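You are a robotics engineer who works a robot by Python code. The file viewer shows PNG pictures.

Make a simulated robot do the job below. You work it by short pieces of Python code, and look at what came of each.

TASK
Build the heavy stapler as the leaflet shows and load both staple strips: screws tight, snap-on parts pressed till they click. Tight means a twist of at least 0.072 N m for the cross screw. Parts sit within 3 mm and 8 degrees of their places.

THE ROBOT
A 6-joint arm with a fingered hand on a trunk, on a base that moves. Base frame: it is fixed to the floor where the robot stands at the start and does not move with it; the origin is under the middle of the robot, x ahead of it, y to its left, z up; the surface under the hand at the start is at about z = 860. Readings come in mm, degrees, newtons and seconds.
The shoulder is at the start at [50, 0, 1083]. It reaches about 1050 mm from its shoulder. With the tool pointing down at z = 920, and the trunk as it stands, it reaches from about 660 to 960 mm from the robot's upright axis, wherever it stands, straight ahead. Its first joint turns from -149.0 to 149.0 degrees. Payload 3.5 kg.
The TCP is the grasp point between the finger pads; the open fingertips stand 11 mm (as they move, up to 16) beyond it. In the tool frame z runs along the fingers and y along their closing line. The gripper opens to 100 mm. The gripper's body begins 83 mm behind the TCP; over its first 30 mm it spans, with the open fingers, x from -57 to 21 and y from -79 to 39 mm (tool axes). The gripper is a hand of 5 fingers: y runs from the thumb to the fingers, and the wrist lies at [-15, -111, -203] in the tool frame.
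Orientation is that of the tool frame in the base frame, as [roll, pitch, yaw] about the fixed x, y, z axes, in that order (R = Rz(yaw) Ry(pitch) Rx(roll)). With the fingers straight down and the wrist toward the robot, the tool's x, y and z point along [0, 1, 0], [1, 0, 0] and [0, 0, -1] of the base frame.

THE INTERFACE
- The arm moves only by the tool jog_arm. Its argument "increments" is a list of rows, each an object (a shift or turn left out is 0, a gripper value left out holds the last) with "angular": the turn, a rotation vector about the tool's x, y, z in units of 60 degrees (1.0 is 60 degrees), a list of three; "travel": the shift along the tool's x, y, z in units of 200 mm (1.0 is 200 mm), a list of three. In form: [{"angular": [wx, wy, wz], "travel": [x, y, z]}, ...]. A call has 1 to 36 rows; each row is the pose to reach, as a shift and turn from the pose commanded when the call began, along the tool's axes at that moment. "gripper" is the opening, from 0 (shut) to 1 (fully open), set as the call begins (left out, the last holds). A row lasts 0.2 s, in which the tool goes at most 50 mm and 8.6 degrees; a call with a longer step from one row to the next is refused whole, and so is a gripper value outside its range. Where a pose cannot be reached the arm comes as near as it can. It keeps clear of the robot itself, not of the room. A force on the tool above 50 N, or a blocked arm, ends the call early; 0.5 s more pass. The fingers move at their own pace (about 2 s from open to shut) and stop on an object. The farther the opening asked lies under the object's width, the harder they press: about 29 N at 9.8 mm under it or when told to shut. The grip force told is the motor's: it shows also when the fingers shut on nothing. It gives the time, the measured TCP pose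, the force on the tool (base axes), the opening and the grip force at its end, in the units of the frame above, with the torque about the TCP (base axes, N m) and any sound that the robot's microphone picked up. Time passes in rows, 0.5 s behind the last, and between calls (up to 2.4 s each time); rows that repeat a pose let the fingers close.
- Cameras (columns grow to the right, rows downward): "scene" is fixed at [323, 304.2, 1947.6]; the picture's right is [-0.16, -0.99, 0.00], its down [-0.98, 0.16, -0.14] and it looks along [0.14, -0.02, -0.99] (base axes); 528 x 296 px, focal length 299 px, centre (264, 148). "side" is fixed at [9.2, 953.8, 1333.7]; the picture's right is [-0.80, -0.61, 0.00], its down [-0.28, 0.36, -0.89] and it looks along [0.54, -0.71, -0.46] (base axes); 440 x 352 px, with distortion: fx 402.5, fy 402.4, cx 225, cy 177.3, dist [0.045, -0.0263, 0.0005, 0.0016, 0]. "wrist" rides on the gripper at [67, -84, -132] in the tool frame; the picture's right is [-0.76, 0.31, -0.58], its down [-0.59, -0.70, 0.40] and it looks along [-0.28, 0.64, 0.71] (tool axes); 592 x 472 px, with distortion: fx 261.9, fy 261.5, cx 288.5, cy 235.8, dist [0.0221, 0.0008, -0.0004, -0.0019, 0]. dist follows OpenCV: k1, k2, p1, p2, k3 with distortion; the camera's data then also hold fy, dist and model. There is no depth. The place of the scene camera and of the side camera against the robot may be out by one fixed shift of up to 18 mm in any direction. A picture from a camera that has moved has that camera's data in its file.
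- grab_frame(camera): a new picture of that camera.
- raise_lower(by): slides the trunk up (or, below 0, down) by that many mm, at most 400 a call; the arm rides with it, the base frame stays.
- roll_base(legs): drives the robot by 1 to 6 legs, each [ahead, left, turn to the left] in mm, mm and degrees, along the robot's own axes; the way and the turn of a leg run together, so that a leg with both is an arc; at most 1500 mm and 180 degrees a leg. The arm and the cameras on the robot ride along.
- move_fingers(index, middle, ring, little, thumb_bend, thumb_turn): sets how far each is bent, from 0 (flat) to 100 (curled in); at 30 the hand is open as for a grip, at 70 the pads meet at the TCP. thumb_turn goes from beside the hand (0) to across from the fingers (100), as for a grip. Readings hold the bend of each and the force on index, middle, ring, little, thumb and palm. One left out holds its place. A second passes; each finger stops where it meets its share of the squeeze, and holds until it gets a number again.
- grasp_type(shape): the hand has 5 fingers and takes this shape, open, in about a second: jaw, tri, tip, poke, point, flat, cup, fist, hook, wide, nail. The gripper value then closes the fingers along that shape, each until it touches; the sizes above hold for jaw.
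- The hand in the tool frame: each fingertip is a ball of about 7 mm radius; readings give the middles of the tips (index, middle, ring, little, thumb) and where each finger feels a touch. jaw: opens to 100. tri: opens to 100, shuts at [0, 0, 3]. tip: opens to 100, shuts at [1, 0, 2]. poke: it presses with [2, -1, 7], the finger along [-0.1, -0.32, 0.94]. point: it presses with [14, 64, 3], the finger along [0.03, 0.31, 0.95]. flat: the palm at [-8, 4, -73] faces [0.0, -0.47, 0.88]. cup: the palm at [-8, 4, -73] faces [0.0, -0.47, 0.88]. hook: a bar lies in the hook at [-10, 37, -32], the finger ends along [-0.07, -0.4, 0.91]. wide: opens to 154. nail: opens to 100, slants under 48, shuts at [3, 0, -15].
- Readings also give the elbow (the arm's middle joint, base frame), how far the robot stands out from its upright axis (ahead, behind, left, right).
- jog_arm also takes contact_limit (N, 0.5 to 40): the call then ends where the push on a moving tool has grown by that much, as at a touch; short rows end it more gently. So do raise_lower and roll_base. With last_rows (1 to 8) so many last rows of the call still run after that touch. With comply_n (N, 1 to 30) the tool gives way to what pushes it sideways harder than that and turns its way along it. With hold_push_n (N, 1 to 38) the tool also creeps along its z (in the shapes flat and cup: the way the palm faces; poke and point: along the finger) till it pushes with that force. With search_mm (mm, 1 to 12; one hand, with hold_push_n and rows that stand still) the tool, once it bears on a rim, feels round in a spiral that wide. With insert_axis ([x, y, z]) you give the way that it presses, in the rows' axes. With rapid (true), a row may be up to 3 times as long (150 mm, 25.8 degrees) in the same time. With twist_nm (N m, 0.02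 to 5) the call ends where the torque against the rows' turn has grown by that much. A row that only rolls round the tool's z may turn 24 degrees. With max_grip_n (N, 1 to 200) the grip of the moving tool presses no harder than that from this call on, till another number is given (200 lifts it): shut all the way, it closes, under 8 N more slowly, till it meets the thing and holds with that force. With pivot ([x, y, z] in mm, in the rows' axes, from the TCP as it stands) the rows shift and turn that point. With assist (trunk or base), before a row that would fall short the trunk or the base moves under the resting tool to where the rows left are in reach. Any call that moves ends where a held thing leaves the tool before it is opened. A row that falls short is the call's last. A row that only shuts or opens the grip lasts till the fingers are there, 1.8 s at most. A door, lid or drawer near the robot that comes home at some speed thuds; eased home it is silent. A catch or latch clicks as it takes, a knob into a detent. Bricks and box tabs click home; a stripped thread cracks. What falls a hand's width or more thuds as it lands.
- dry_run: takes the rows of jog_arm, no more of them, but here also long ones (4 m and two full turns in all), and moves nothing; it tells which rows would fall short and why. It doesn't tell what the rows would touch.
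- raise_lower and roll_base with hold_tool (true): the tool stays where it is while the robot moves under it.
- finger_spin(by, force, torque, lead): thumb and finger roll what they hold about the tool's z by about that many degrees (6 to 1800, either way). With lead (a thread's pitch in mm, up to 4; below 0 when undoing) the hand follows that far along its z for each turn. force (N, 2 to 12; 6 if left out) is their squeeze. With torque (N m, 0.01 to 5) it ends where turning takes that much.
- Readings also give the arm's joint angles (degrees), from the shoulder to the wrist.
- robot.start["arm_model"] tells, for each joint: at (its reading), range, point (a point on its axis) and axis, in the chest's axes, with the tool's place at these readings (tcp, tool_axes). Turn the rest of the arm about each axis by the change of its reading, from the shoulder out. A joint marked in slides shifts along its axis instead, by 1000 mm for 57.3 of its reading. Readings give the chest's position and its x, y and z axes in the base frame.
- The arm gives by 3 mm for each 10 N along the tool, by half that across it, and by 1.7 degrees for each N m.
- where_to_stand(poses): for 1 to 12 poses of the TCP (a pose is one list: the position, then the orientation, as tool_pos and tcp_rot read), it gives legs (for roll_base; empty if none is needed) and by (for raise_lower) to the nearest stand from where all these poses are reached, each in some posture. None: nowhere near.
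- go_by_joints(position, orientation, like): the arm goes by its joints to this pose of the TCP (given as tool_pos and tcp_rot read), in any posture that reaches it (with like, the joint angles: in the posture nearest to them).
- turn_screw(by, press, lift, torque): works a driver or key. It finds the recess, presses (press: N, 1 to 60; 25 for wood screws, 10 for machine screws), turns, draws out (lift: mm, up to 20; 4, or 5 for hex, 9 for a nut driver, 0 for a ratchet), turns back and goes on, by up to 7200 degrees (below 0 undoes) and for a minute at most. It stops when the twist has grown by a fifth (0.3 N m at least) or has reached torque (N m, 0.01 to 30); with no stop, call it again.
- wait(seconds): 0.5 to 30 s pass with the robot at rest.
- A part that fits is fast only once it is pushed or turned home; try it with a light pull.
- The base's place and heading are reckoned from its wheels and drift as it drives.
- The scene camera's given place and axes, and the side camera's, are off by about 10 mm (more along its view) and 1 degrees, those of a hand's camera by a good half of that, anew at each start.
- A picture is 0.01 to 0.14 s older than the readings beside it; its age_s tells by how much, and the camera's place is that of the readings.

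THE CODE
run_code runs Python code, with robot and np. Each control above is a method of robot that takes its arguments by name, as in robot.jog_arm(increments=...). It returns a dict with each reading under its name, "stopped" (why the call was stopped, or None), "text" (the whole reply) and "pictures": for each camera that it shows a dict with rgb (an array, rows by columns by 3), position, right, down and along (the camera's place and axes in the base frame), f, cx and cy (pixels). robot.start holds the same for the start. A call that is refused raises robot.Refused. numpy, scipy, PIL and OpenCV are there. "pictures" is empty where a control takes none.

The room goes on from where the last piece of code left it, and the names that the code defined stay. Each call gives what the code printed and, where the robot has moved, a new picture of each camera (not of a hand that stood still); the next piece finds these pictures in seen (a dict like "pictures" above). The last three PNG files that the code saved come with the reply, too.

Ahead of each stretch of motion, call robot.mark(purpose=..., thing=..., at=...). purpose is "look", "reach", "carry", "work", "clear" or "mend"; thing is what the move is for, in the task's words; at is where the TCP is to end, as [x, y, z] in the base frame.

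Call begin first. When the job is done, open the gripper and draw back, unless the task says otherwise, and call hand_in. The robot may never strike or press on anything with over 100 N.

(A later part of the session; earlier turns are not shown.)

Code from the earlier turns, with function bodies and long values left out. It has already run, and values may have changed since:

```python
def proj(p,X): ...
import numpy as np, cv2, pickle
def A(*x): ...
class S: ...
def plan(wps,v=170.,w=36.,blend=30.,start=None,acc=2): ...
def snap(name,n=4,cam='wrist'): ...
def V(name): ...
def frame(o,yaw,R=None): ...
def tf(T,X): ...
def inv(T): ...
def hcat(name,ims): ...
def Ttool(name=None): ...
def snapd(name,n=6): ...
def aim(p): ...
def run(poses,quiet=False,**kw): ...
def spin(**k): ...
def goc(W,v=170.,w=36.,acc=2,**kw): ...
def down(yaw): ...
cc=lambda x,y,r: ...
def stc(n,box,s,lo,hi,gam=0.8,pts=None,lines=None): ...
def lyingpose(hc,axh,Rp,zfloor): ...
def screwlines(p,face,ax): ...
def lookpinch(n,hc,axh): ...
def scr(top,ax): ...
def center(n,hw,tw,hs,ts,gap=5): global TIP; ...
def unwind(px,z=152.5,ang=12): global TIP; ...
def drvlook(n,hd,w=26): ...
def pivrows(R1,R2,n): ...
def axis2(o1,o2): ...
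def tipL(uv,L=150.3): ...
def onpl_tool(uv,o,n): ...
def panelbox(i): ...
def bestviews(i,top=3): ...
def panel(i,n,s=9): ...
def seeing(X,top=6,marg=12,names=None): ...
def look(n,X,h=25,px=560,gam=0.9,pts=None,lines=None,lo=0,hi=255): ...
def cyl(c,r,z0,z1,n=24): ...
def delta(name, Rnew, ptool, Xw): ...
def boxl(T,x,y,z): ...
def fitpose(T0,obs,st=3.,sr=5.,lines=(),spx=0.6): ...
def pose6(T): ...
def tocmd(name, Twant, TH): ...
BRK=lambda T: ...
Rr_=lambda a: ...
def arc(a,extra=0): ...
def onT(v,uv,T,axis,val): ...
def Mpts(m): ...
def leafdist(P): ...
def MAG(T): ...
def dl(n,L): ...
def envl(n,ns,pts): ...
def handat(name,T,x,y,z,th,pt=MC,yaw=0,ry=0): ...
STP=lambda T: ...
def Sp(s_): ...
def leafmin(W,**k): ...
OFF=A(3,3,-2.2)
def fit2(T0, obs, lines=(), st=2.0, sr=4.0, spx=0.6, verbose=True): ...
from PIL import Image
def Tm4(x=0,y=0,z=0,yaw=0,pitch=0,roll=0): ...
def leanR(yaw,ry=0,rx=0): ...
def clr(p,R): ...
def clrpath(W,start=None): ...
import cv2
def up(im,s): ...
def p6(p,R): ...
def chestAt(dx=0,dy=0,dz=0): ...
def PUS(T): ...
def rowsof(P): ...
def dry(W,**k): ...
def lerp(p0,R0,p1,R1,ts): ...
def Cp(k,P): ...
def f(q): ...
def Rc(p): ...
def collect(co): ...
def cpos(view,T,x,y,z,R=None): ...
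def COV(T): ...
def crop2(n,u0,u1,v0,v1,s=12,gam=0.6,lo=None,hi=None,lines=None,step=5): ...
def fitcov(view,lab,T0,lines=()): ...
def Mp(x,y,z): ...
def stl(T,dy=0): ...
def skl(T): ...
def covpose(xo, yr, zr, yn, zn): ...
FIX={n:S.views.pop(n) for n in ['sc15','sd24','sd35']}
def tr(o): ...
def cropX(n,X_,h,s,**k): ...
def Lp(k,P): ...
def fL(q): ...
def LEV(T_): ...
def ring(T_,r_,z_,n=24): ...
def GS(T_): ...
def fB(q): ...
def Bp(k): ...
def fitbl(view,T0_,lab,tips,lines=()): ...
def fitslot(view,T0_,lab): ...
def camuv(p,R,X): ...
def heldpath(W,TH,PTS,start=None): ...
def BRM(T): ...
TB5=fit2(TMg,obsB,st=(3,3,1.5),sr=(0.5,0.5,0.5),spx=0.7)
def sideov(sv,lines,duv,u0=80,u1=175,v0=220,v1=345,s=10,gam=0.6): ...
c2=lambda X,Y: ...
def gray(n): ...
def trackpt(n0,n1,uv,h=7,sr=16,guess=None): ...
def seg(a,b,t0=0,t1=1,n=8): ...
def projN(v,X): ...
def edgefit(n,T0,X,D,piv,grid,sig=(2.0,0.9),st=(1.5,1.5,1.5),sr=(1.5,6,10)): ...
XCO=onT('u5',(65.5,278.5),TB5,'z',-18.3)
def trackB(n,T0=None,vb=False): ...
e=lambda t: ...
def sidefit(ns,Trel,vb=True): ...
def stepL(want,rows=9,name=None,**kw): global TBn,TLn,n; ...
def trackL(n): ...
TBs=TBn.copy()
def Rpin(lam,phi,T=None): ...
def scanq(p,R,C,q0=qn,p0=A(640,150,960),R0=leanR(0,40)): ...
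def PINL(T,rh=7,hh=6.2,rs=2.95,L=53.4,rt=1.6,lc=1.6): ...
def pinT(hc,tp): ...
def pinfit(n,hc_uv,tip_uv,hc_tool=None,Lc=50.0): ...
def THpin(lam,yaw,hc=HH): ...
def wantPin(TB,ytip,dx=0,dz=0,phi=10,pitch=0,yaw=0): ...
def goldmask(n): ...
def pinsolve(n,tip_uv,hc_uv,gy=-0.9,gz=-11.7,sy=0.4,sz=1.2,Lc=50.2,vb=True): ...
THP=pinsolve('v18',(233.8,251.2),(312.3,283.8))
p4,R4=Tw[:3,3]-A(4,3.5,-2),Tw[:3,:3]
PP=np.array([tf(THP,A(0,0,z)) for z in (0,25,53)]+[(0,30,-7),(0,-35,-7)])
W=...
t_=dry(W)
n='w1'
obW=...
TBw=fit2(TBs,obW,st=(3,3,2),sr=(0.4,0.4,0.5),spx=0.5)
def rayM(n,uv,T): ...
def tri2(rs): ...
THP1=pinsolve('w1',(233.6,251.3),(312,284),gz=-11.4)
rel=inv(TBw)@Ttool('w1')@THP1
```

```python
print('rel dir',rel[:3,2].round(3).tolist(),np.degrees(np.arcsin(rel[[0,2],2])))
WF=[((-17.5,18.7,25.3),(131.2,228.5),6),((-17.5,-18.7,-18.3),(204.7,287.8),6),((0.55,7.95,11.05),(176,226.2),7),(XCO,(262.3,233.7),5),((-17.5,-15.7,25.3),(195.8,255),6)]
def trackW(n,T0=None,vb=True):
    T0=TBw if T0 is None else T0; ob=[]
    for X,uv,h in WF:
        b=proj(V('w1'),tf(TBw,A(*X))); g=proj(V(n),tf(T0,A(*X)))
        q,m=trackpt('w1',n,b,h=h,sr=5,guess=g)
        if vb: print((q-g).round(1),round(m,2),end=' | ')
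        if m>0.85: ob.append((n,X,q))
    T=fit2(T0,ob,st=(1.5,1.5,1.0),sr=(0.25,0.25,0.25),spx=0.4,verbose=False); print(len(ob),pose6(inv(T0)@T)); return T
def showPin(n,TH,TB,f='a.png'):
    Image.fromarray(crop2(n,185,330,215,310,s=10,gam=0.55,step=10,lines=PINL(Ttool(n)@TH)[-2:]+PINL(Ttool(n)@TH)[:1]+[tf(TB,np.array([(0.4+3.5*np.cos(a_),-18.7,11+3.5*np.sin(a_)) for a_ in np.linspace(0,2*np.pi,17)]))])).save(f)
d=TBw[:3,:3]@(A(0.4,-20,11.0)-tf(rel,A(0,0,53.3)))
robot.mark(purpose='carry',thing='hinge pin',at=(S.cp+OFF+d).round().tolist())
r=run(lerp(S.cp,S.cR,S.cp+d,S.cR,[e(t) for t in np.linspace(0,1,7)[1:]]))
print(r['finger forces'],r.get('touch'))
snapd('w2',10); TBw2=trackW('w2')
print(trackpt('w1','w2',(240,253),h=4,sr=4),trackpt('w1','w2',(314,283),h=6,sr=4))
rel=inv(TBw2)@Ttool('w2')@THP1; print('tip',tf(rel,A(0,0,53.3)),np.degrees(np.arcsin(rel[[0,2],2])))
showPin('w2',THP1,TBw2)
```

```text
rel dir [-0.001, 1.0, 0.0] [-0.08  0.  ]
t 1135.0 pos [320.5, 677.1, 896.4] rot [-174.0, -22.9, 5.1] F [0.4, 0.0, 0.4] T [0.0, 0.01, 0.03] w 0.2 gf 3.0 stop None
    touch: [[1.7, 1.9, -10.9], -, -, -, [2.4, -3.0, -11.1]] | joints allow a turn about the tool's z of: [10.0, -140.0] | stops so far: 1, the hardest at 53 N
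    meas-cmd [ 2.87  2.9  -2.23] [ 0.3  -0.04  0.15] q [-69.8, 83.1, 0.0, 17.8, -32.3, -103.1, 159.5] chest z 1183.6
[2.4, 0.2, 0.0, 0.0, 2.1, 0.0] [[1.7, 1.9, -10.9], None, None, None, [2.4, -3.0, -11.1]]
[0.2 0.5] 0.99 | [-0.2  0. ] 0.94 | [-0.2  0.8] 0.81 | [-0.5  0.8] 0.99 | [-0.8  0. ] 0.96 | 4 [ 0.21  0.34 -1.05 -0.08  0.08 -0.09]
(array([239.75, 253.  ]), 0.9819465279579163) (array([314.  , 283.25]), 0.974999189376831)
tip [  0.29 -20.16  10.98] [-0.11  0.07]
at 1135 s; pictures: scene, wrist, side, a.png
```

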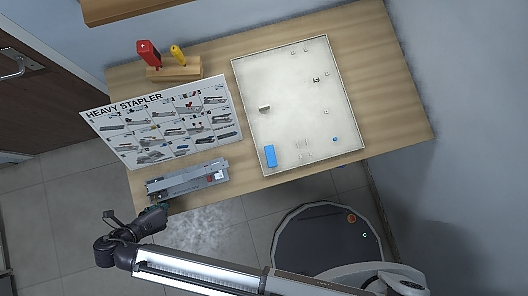

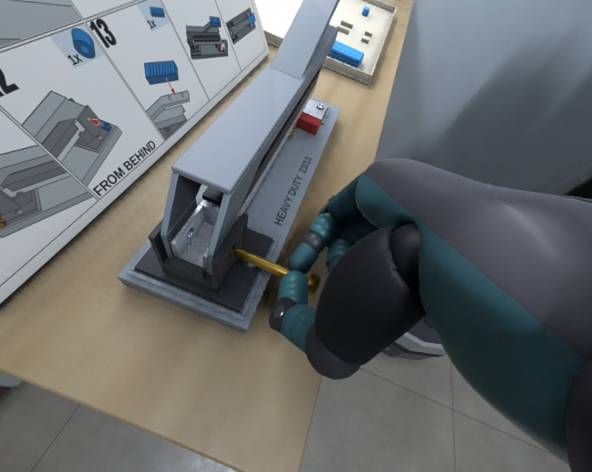

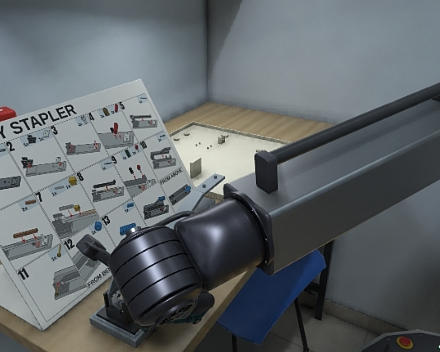

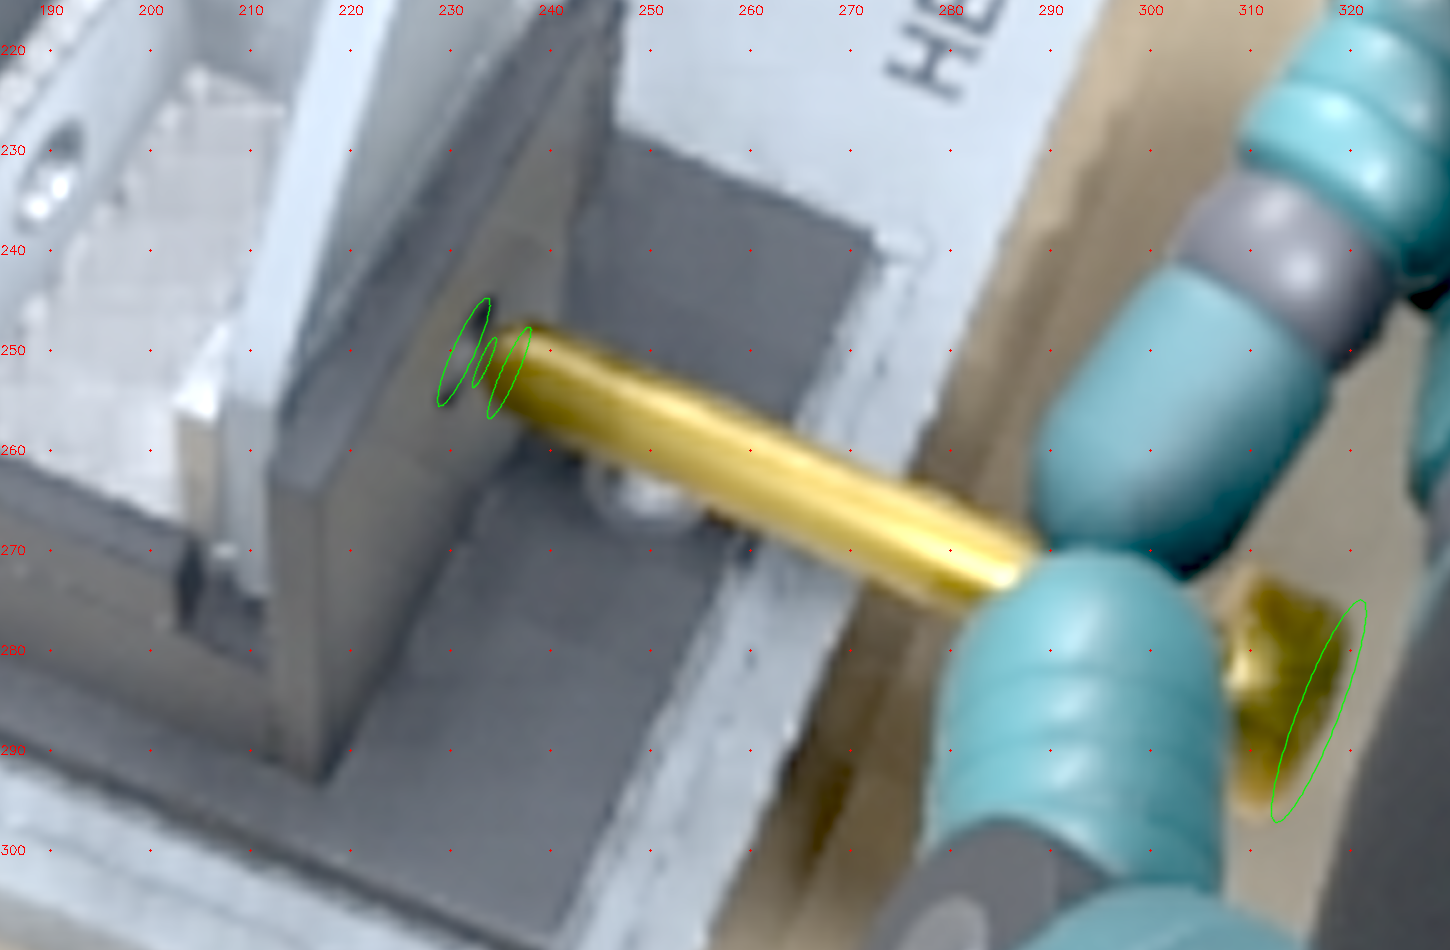

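```python
def advPin(name,dy,dx=0,dz=0,lim=2,rows=6,TH=None):
    global TBc
    TH=THP1 if TH is None else TH
    d=TBw[:3,:3]@A(dx,dy,dz)
    robot.mark(purpose='work',thing='hinge pin',at=(S.cp+OFF+d).round().tolist())
    cp=S.cp.copy(); r=run(lerp(S.cp,S.cR,S.cp+d,S.cR,np.linspace(0,1,rows+1)[1:]),contact_limit=lim)
    print(r['finger forces'],r.get('touch'),np.array(r['fingertips'])[[0,4]].tolist())
    snapd(name,10); TBc=trackW(name,vb=False)
    print('head',trackpt('w1',name,(314,283),h=6,sr=6))
    rel=inv(TBc)@Ttool(name)@TH; print('tip',tf(rel,A(0,0,53.3)),'head',tf(rel,A(0,0,3.1)))
    showPin(name,TH,TBc); return r
r=advPin('w3',4.5)
```

```text
t 1136.5 pos [323.5, 678.6, 896.0] rot [-174.0, -22.9, 5.1] F [-2.0, 0.3, -0.2] T [0.0, -0.03, -0.02] w 0.2 gf 3.0 stop None
    touch: [[0.0, 2.8, -9.4], -, -, -, [1.9, -2.9, -9.4]] | joints allow a turn about the tool's z of: [10.0, -140.0] | stops so far: 1, the hardest at 53 N
    meas-cmd [ 1.41  3.78 -2.67] [ 0.3  -0.04  0.15] q [-69.5, 83.1, 0.0, 17.9, -32.4, -103.0, 159.3] chest z 1183.6
[2.4, 0.0, 0.0, 0.1, 2.5, 0.0] [[0.0, 2.8, -9.4], None, None, None, [1.9, -2.9, -9.4]] [[4.6, 5.9, -15.8], [2.8, -8.5, -14.4]]
4 [-0.33  0.26 -1.4  -0.12  0.04 -0.08]
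head (array([318.5, 286.5]), 0.6046503782272339)
tip [ -0.3  -16.34  10.75] head [ -0.18 -66.54  10.65]
at 1137 s; pictures: scene, wrist, side, a.png
```

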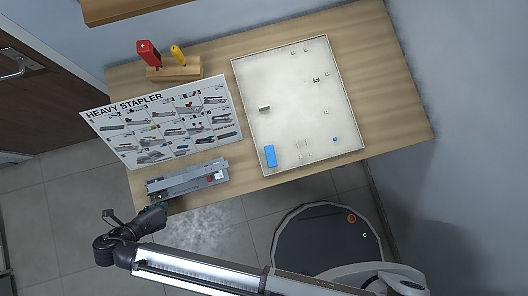

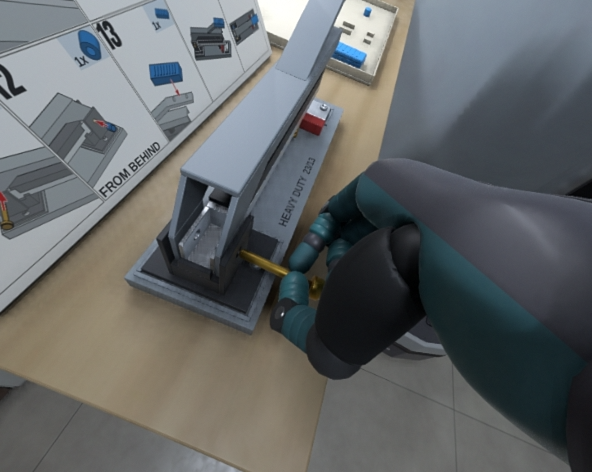

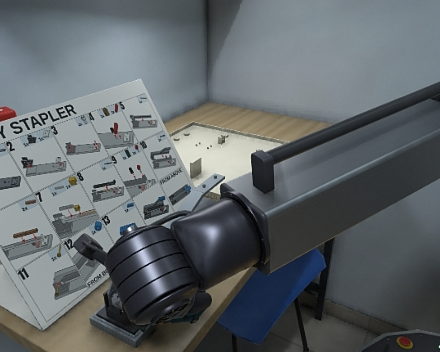

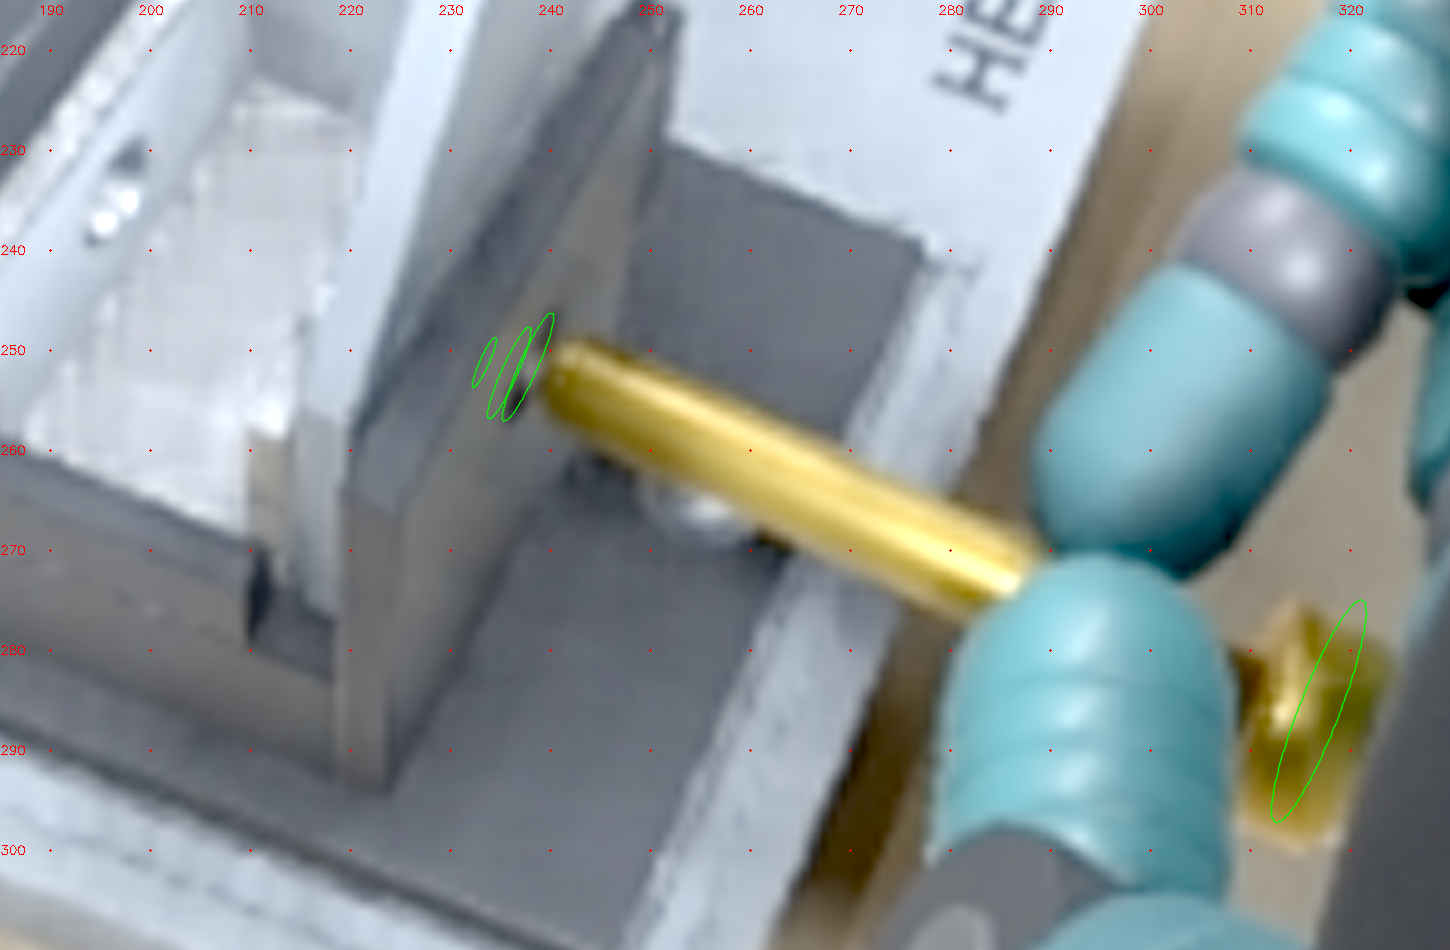

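```python
def zoomg(n,u0,u1,v0,v1,s=24,lines=None,hi=None):
    return crop2(n,u0,u1,v0,v1,s=s,gam=0.6,step=5,lines=lines,hi=hi)
hcat('a.png',[zoomg('w3',225,255,238,268,hi=110),zoomg('w2',220,250,236,266,hi=110)])
hcat('b.png',[zoomg('w3',300,330,270,304),zoomg('w2',297,327,268,302)])
print(rayM('w3',(238.5,253),TBc))
for uv in [(237.7,251.7),(238.5,252.5),(239,252.7),(239.5,253)]: print(uv,onT('w3',uv,TBc,'y',-18.7))
```

```text
(array([-71.13, -43.33, 150.03]), array([ 0.45,  0.15, -0.88]))
(237.7, 251.7) [  0.18 -18.7   11.37]
(238.5, 252.5) [  1.79 -18.7    7.65]
(239, 252.7) [  2.77 -18.7    5.75]
(239.5, 253) [  3.81 -18.7    3.62]
at 1137 s; pictures: a.png, b.png
```

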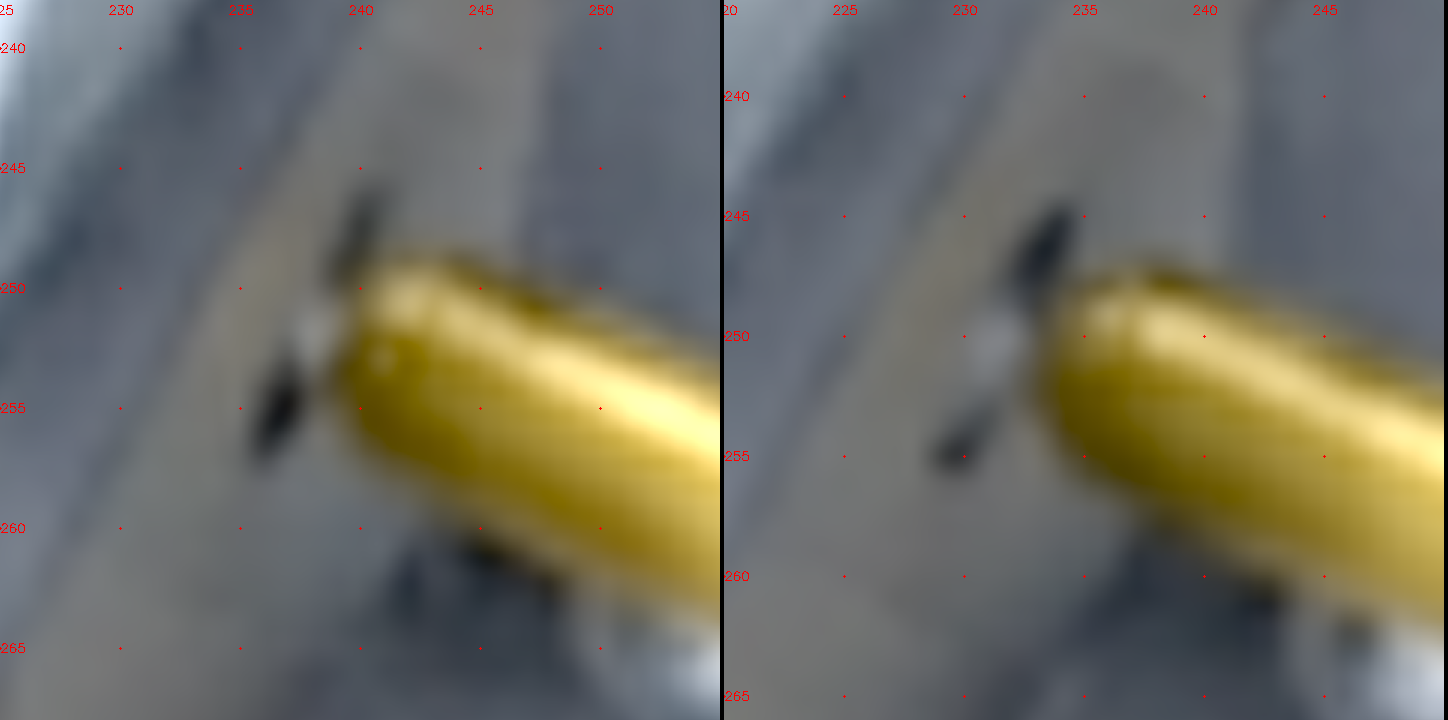

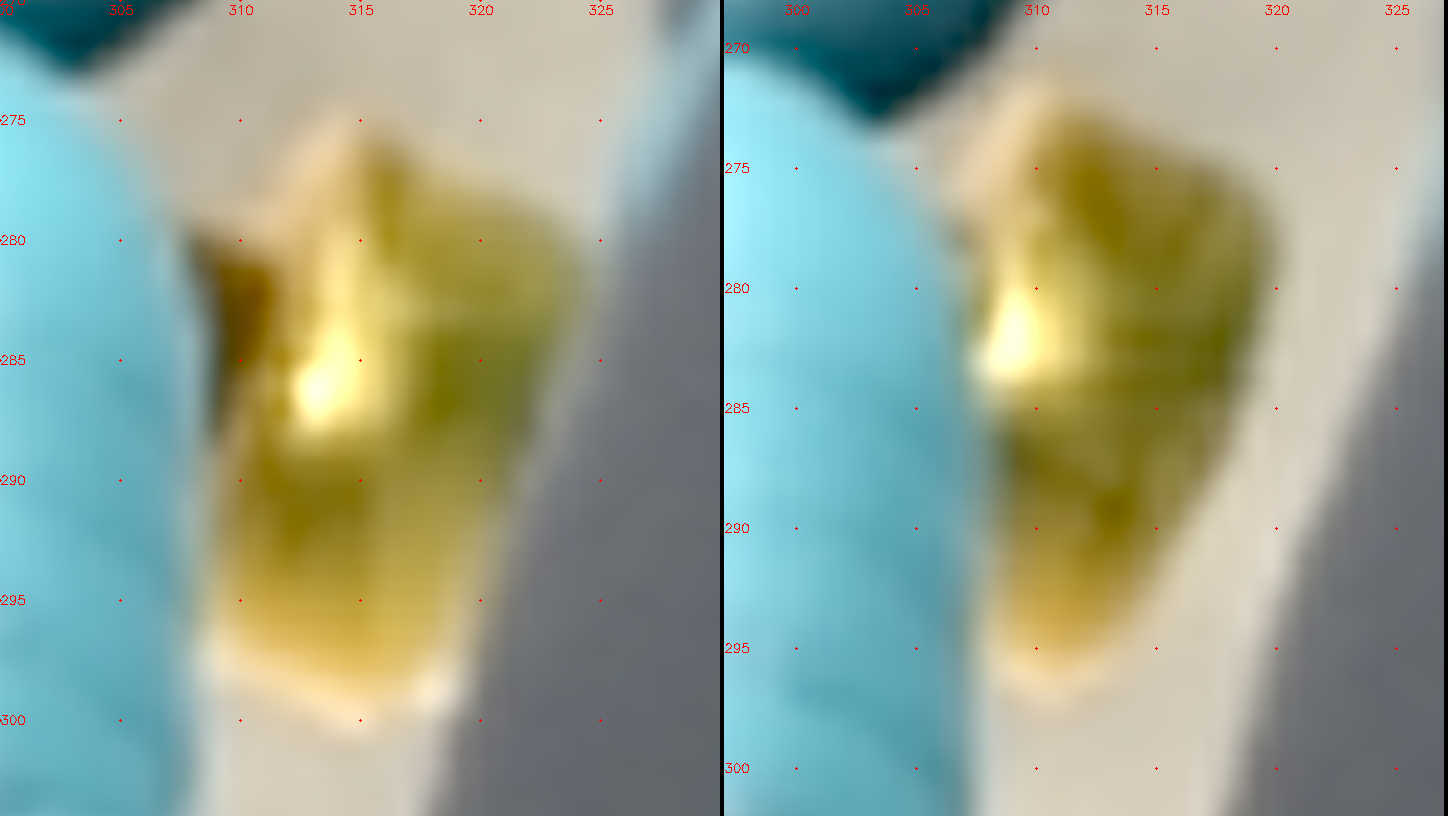

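```python
p_=snap('w3c',40,'scene'); FIX['w3c']=S.views.pop('w3c'); sc_=FIX['w3c']
u=proj(sc_,tf(TBc,A(0,-20,11))); print(u)
def fixcrop(sv,u0,u1,v0,v1,s,lines=(),duv=(0,0),gam=0.7,step=5):
    im=sv['f32'].astype(np.float32); M=np.array([[s,0,-u0*s],[0,s,-v0*s]],np.float32)
    o=cv2.warpAffine(im,M,(int((u1-u0)*s),int((v1-v0)*s)),flags=cv2.INTER_CUBIC); o=(np.clip(o/o.max(),0,1)**gam*255).astype(np.uint8).copy()
    for x in range(-(-u0//step)*step,u1,step):
        cv2.putText(o,str(x),(int((x-u0)*s)-12,14),0,0.42,(255,0,0),1)
        for y in range(-(-v0//step)*step,v1,step): cv2.circle(o,(int((x-u0)*s),int((y-v0)*s)),1,(255,0,0),-1)
    for y in range(-(-v0//step)*step,v1,step): cv2.putText(o,str(y),(0,int((y-v0)*s)+4),0,0.42,(255,0,0),1)
    for L_ in lines:
        q=np.array([proj(sv,x) for x in L_])+np.array(duv); q=((q-[u0,v0])*s*16).astype(np.int32); cv2.polylines(o,[q],False,(0,255,0),1,cv2.LINE_AA,4)
    return o
Image.fromarray(fixcrop(sc_,138,182,172,216,26)).save('a.png')
```

```text
[153.2  197.87]
at 1137 s; pictures: a.png
```

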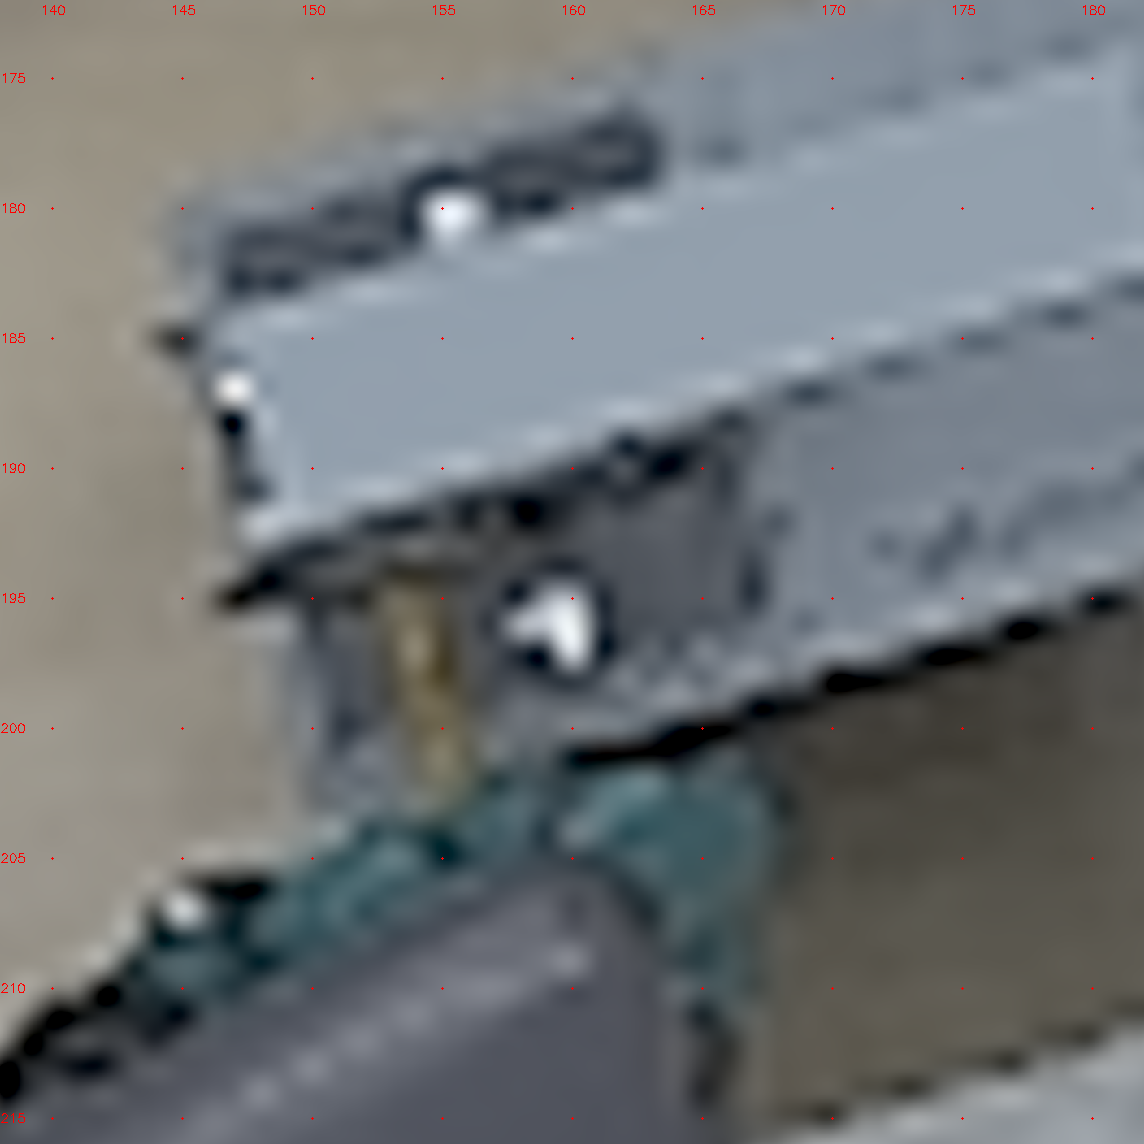

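```python
f=sc_['f32'].astype(np.float32); g=f[...,0]+f[...,1]-2*f[...,2]
rows=[]
for v in range(194,203):
    w=np.clip(g[v,150:159]-np.median(np.r_[g[v,150:152],g[v,157:159]]),0,None); rows.append((v,(w*np.arange(150,159)).sum()/w.sum()))
rows=np.array(rows); print(rows.round(2).tolist()); k=np.polyfit(rows[1:,0],rows[1:,1],1); print(k)
L=f.mean(2)
def cen(u,v,h=2):
    w=np.clip(L[v-h:v+h+1,u-h:u+h+1]-np.percentile(L[v-h-1:v+h+2,u-h-1:u+h+2],40),0,None); Y,X=np.mgrid[v-h:v+h+1,u-h:u+h+1]; return A((w*X).sum()/w.sum(),(w*Y).sum()/w.sum())
cn=cen(159,196); print(cn,cen(155,180,1))
for nm,X,uv in [('near screw',(11.37,-28.32,-15),cn),('far screw',(11.37,28.32,-15),A(155.3,180.2)),('cheek',(-17.5,-18.7,25.3),A(146.3,195.4)),('farcheek',(-17.5,18.7,25.3),A(143.8,184.7)),('base',(38.17,-36.12,-18.3),A(167.5,196.3)),('base+',(38.17,36.12,-18.3),A(163.3,176.2))]:
    print(nm,(uv-proj(sc_,tf(TBc,A(*X)))).round(2))
for y in (-18.7,-45): print(y,proj(sc_,tf(TBc,A(0.4,y,11))))
print('per mm along ray',proj(sc_,tf(TBc,A(0.4,-18.7,11)+A(0.455,0,-0.89)))-proj(sc_,tf(TBc,A(0.4,-18.7,11))))
```

```text
[[194.0, 153.82], [195.0, 153.55], [196.0, 153.8], [197.0, 154.16], [198.0, 154.42], [199.0, 154.6], [200.0, 154.82], [201.0, 154.95], [202.0, 154.63]]
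[  0.18 117.73]
[159.46 195.97] [155.43 180.4 ]
near screw [-0.17 -2.95]
far screw [-0.23 -3.21]
cheek [-0.24 -3.81]
farcheek [ 0.02 -3.84]
base [-0.39 -2.43]
base+ [ 0.67 -2.85]
-18.7 [153.22 197.47]
-45 [155.16 204.91]
per mm along ray [ 0.22 -0.05]
at 1137 s; pictures: none, as the robot has not moved
```

```python
def scenepin(name,TB,v0=194,v1=202):
    p_=snap(name,40,'scene'); FIX[name]=S.views.pop(name); sv=FIX[name]
    f=sv['f32'].astype(np.float32); g=f[...,0]+f[...,1]-2*f[...,2]; rows=[]
    for v in range(v0,v1):
        w=np.clip(g[v,150:159]-np.median(np.r_[g[v,150:152],g[v,157:159]]),0,None); w=w**1.5; rows.append((v,(w*np.arange(150,159)).sum()/w.sum()-(153.0+(v-194.3)*0.265),w.sum()))
    print('offset px',np.array(rows).round(2)[:,1].tolist(),np.array(rows)[:,2].round().tolist())
    Image.fromarray(fixcrop(sv,143,170,186,210,26)).save('b.png')
B=TBw[:3,:3]
p0=S.cp.copy(); p1_=p0+B@A(0,-2.2,0); p2_=p1_+B@A(-0.9,0,3.1)
robot.mark(purpose='work',thing='hinge pin',at=(p2_+OFF).round().tolist())
r=run([(0.5*(p0+p1_),S.cR),(p1_,S.cR),(0.7*p1_+0.3*p2_,S.cR),(0.3*p1_+0.7*p2_,S.cR),(p2_,S.cR)])
print(r['finger forces'],r.get('touch'),np.array(r['fingertips'])[[0,4]].tolist())
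snapd('w4',10); TBc=trackW('w4',vb=False); scenepin('w4c',TBc)
showPin('w4',THP1,TBc)
```

```text
t 1138.0 pos [321.3, 678.0, 899.8] rot [-174.0, -22.9, 5.1] F [0.1, -0.5, -0.4] T [0.01, 0.01, -0.01] w 0.2 gf 2.9 stop None
    touch: [[1.1, 2.4, -10.3], -, -, -, [0.1, -3.5, -8.8]] | joints allow a turn about the tool's z of: [10.0, -140.0] | stops so far: 1, the hardest at 53 N
    meas-cmd [ 1.55  2.6  -1.95] [ 0.3  -0.04  0.15] q [-69.7, 83.4, 0.0, 17.8, -32.4, -103.2, 159.3] chest z 1183.6
[2.0, 0.0, 0.1, 0.0, 2.0, 0.1] [[1.1, 2.4, -10.3], None, None, None, [0.1, -3.5, -8.8]] [[4.6, 5.9, -15.8], [2.8, -8.5, -14.4]]
4 [ 0.29 -0.16 -1.03 -0.11  0.04 -0.11]
offset px [0.54, 0.22, 0.23, 0.26, 0.24, 0.16, 0.1, 0.08] [195.0, 725.0, 1223.0, 1458.0, 1620.0, 1751.0, 1596.0, 1211.0]
at 1138 s; pictures: scene, wrist, side, b.png, a.png
```

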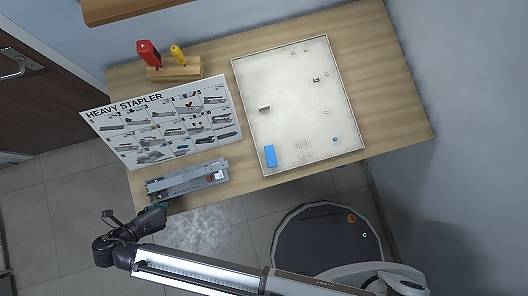

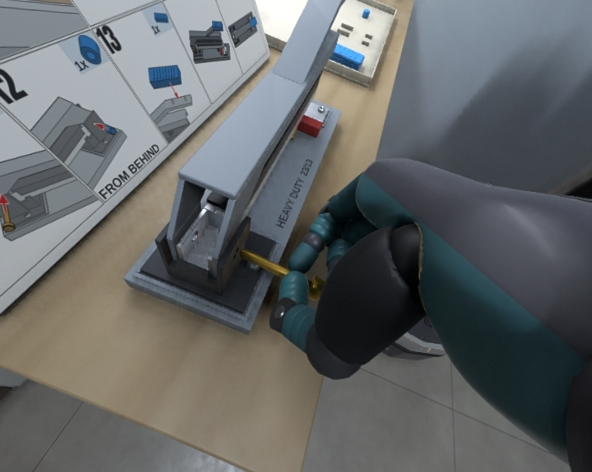

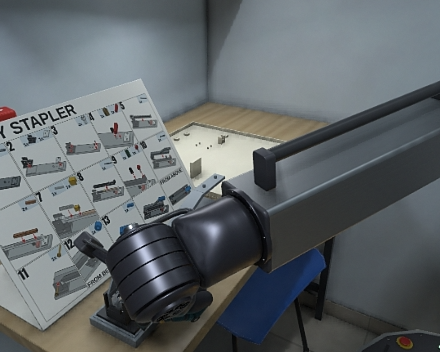

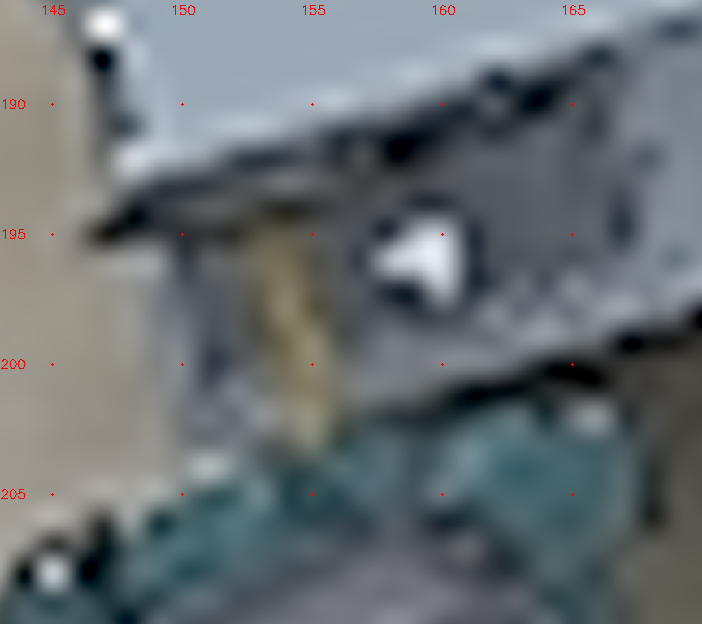

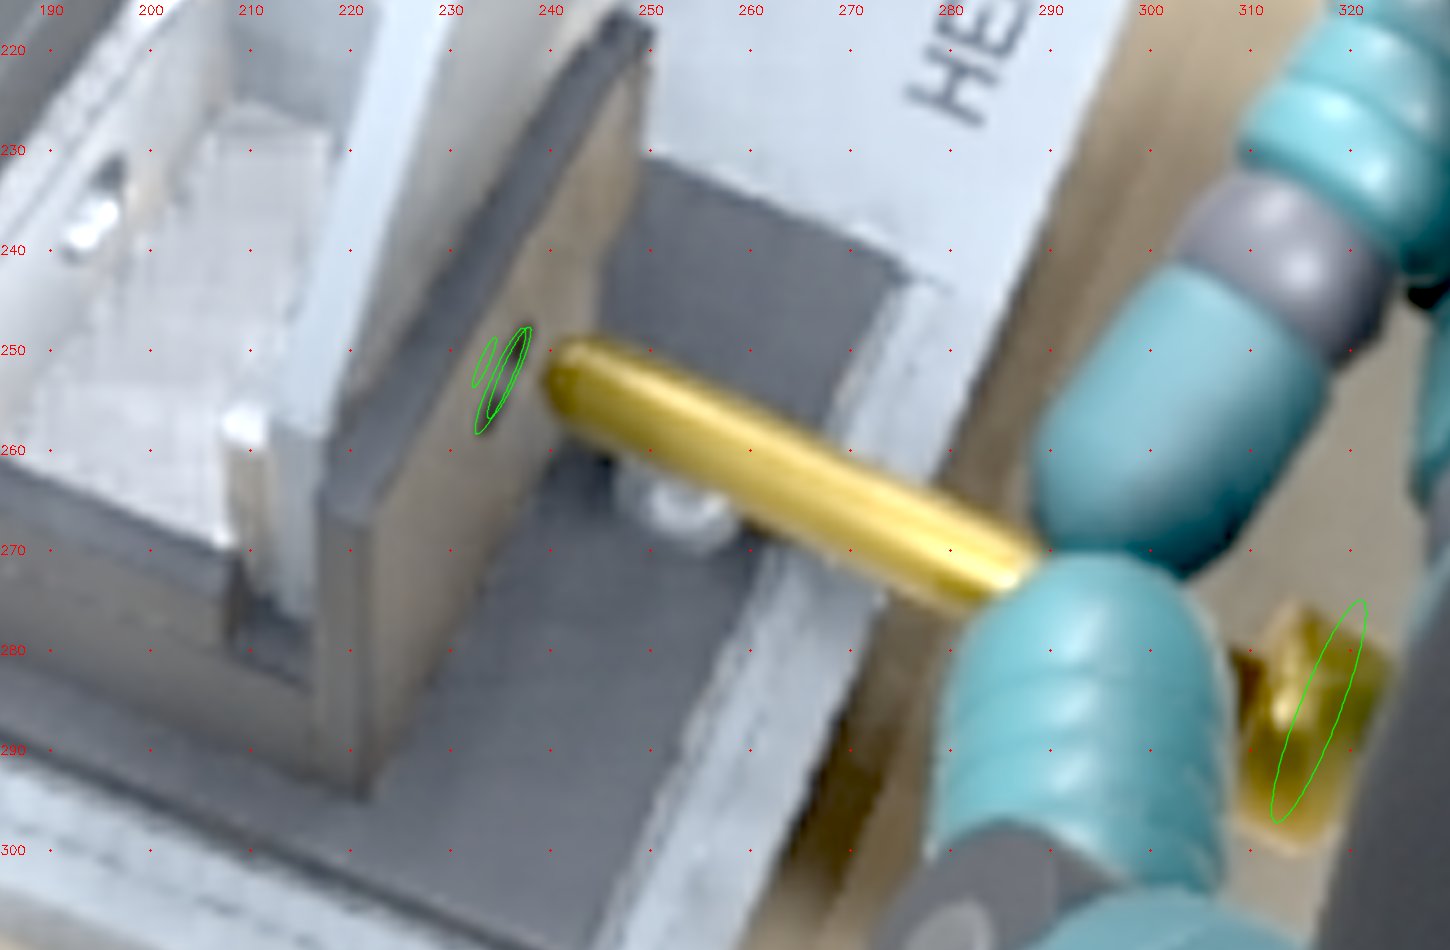

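```python
THP2=pinsolve('w4',(239.4,252.7),(316.5,287.4),gz=-9.8)
p0=S.cp.copy(); p2_=p0+B@A(-1.4,0.6,0)
r=run([(0.5*(p0+p2_),S.cR),(p2_,S.cR)])
snapd('w5',10); TBc=trackW('w5',vb=False); scenepin('w5c',TBc)
rel=inv(TBc)@Ttool('w5')@THP2; print('tip',tf(rel,A(0,0,53.3)),'head',tf(rel,A(0,0,3.1)))
Image.fromarray(zoomg('w5',222,272,236,270,s=24,hi=150)).save('a.png')
```

```text
w4 q [-12.   -0.8 -15.9  20.5  -0. ] sd [ 2.6  2.8  3.8 14.5  9.2] tip [35.  -0.8  1.7] grip [  3.   -0.8 -10.2] res [-0.   0.1 -0.   0.   0.2 -0.4]
t 1138.7 pos [322.2, 679.1, 900.7] rot [-174.0, -22.9, 5.1] F [-0.2, -0.3, -0.7] T [0.02, -0.01, 0.01] w 0.2 gf 2.7 stop None
    touch: [[0.9, 2.9, -10.1], -, -, -, [0.2, -3.4, -9.2]] | joints allow a turn about the tool's z of: [10.0, -140.0] | stops so far: 1, the hardest at 53 N
    meas-cmd [ 2.05  2.23 -1.06] [ 0.3  -0.04  0.15] q [-69.7, 83.4, 0.0, 17.9, -32.4, -103.3, 159.3] chest z 1183.6
4 [ 0.55  0.31 -0.43 -0.18  0.04 -0.15]
offset px [0.34, 0.04, -0.02, -0.03, -0.06, -0.09, -0.13, -0.19] [184.0, 778.0, 1389.0, 1620.0, 1656.0, 1788.0, 1796.0, 1678.0]
tip [ -1.19 -21.24  14.57] head [ -1.78 -71.41  12.76]
at 1139 s; pictures: scene, wrist, side, b.png, a.png
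```

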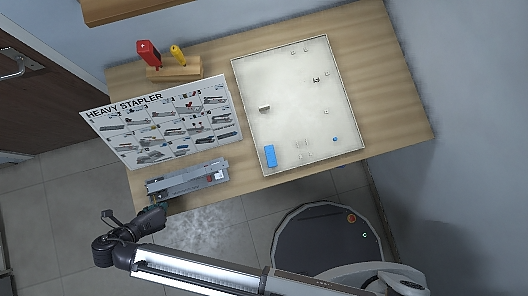

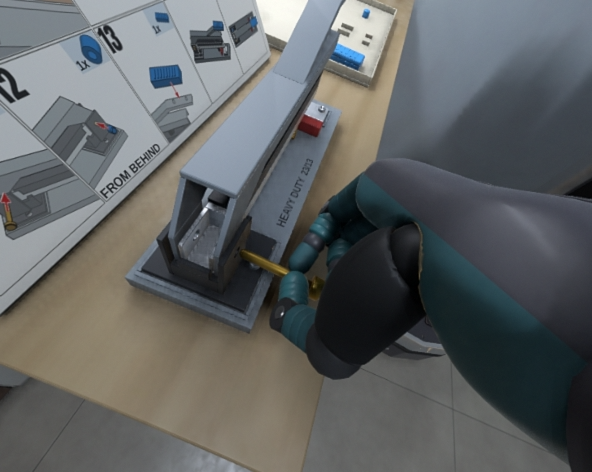

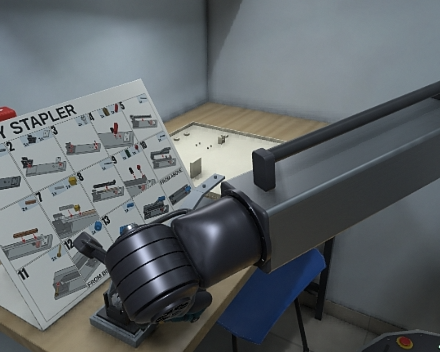

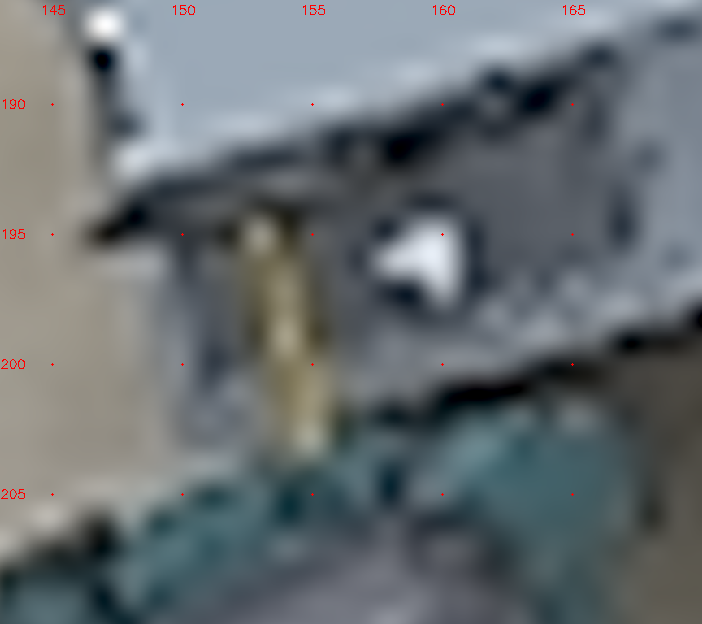

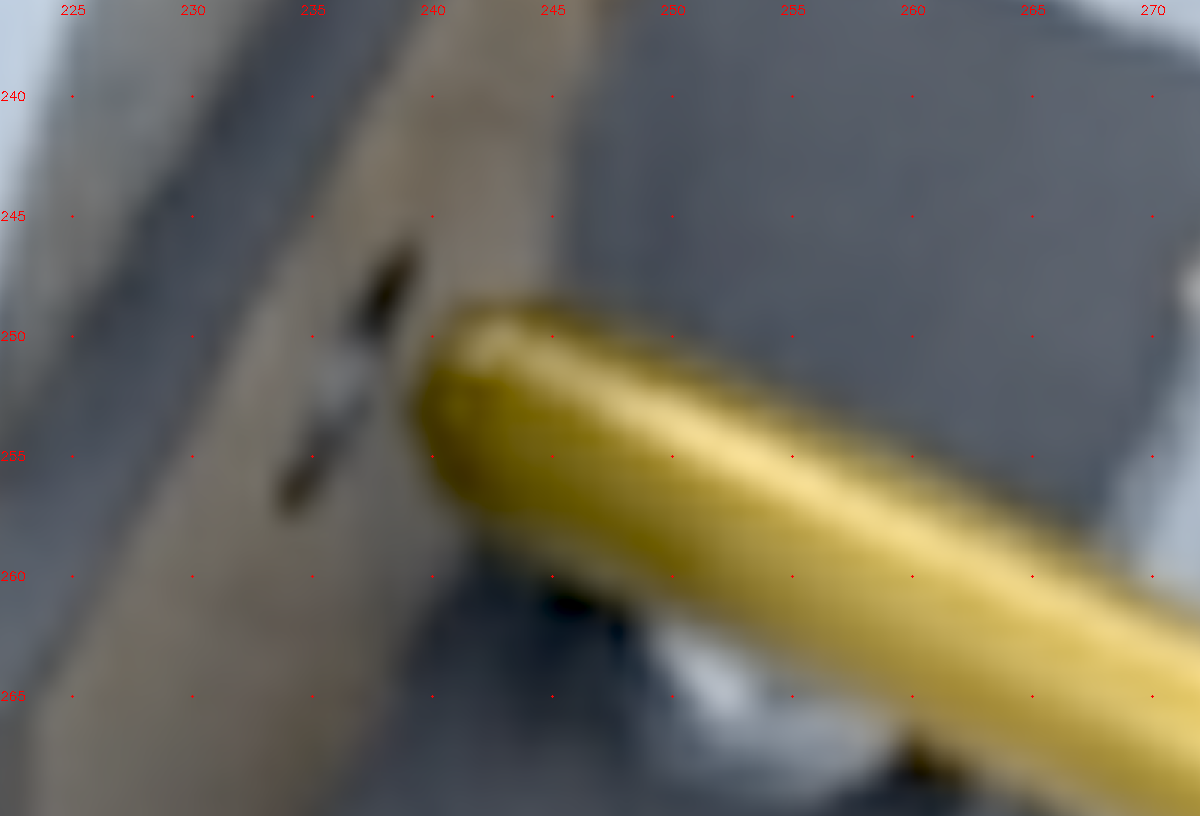

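```python
r=advPin('w6',3.8,dx=-0.2,lim=1.8,TH=THP2)
print(trackpt('w5','w6',(317,287),h=6,sr=6))
hcat('b.png',[zoomg('w6',225,262,236,270,s=20,hi=150),zoomg('w6',297,330,268,302,s=20)])
```

```text
t 1140.0 pos [326.4, 680.4, 899.3] rot [-174.0, -22.9, 5.1] F [-0.4, -0.9, -1.1] T [0.0, 0.02, 0.03] w 0.2 gf 3.1 stop None
    touch: [[0.2, 3.0, -9.8], -, -, -, [1.0, -3.0, -9.2]] | joints allow a turn about the tool's z of: [10.0, -140.0] | stops so far: 1, the hardest at 53 N
    meas-cmd [ 2.52  2.8  -2.5 ] [ 0.3  -0.04  0.15] q [-69.4, 83.4, 0.0, 18.0, -32.4, -103.1, 159.1] chest z 1183.6
[1.9, 0.1, 0.1, 0.0, 2.1, 0.0] [[0.2, 3.0, -9.8], None, None, None, [1.0, -3.0, -9.2]] [[4.6, 5.9, -15.8], [2.8, -8.5, -14.4]]
4 [-0.22  0.94 -1.32 -0.14  0.06 -0.15]
head (array([318.5 , 286.25]), 0.5970991849899292)
tip [ -1.02 -17.47  14.13] head [ -1.57 -67.64  12.31]
(array([317., 287.]), 0.9892693161964417)
at 1140 s; pictures: scene, wrist, side, a.png, b.png
```

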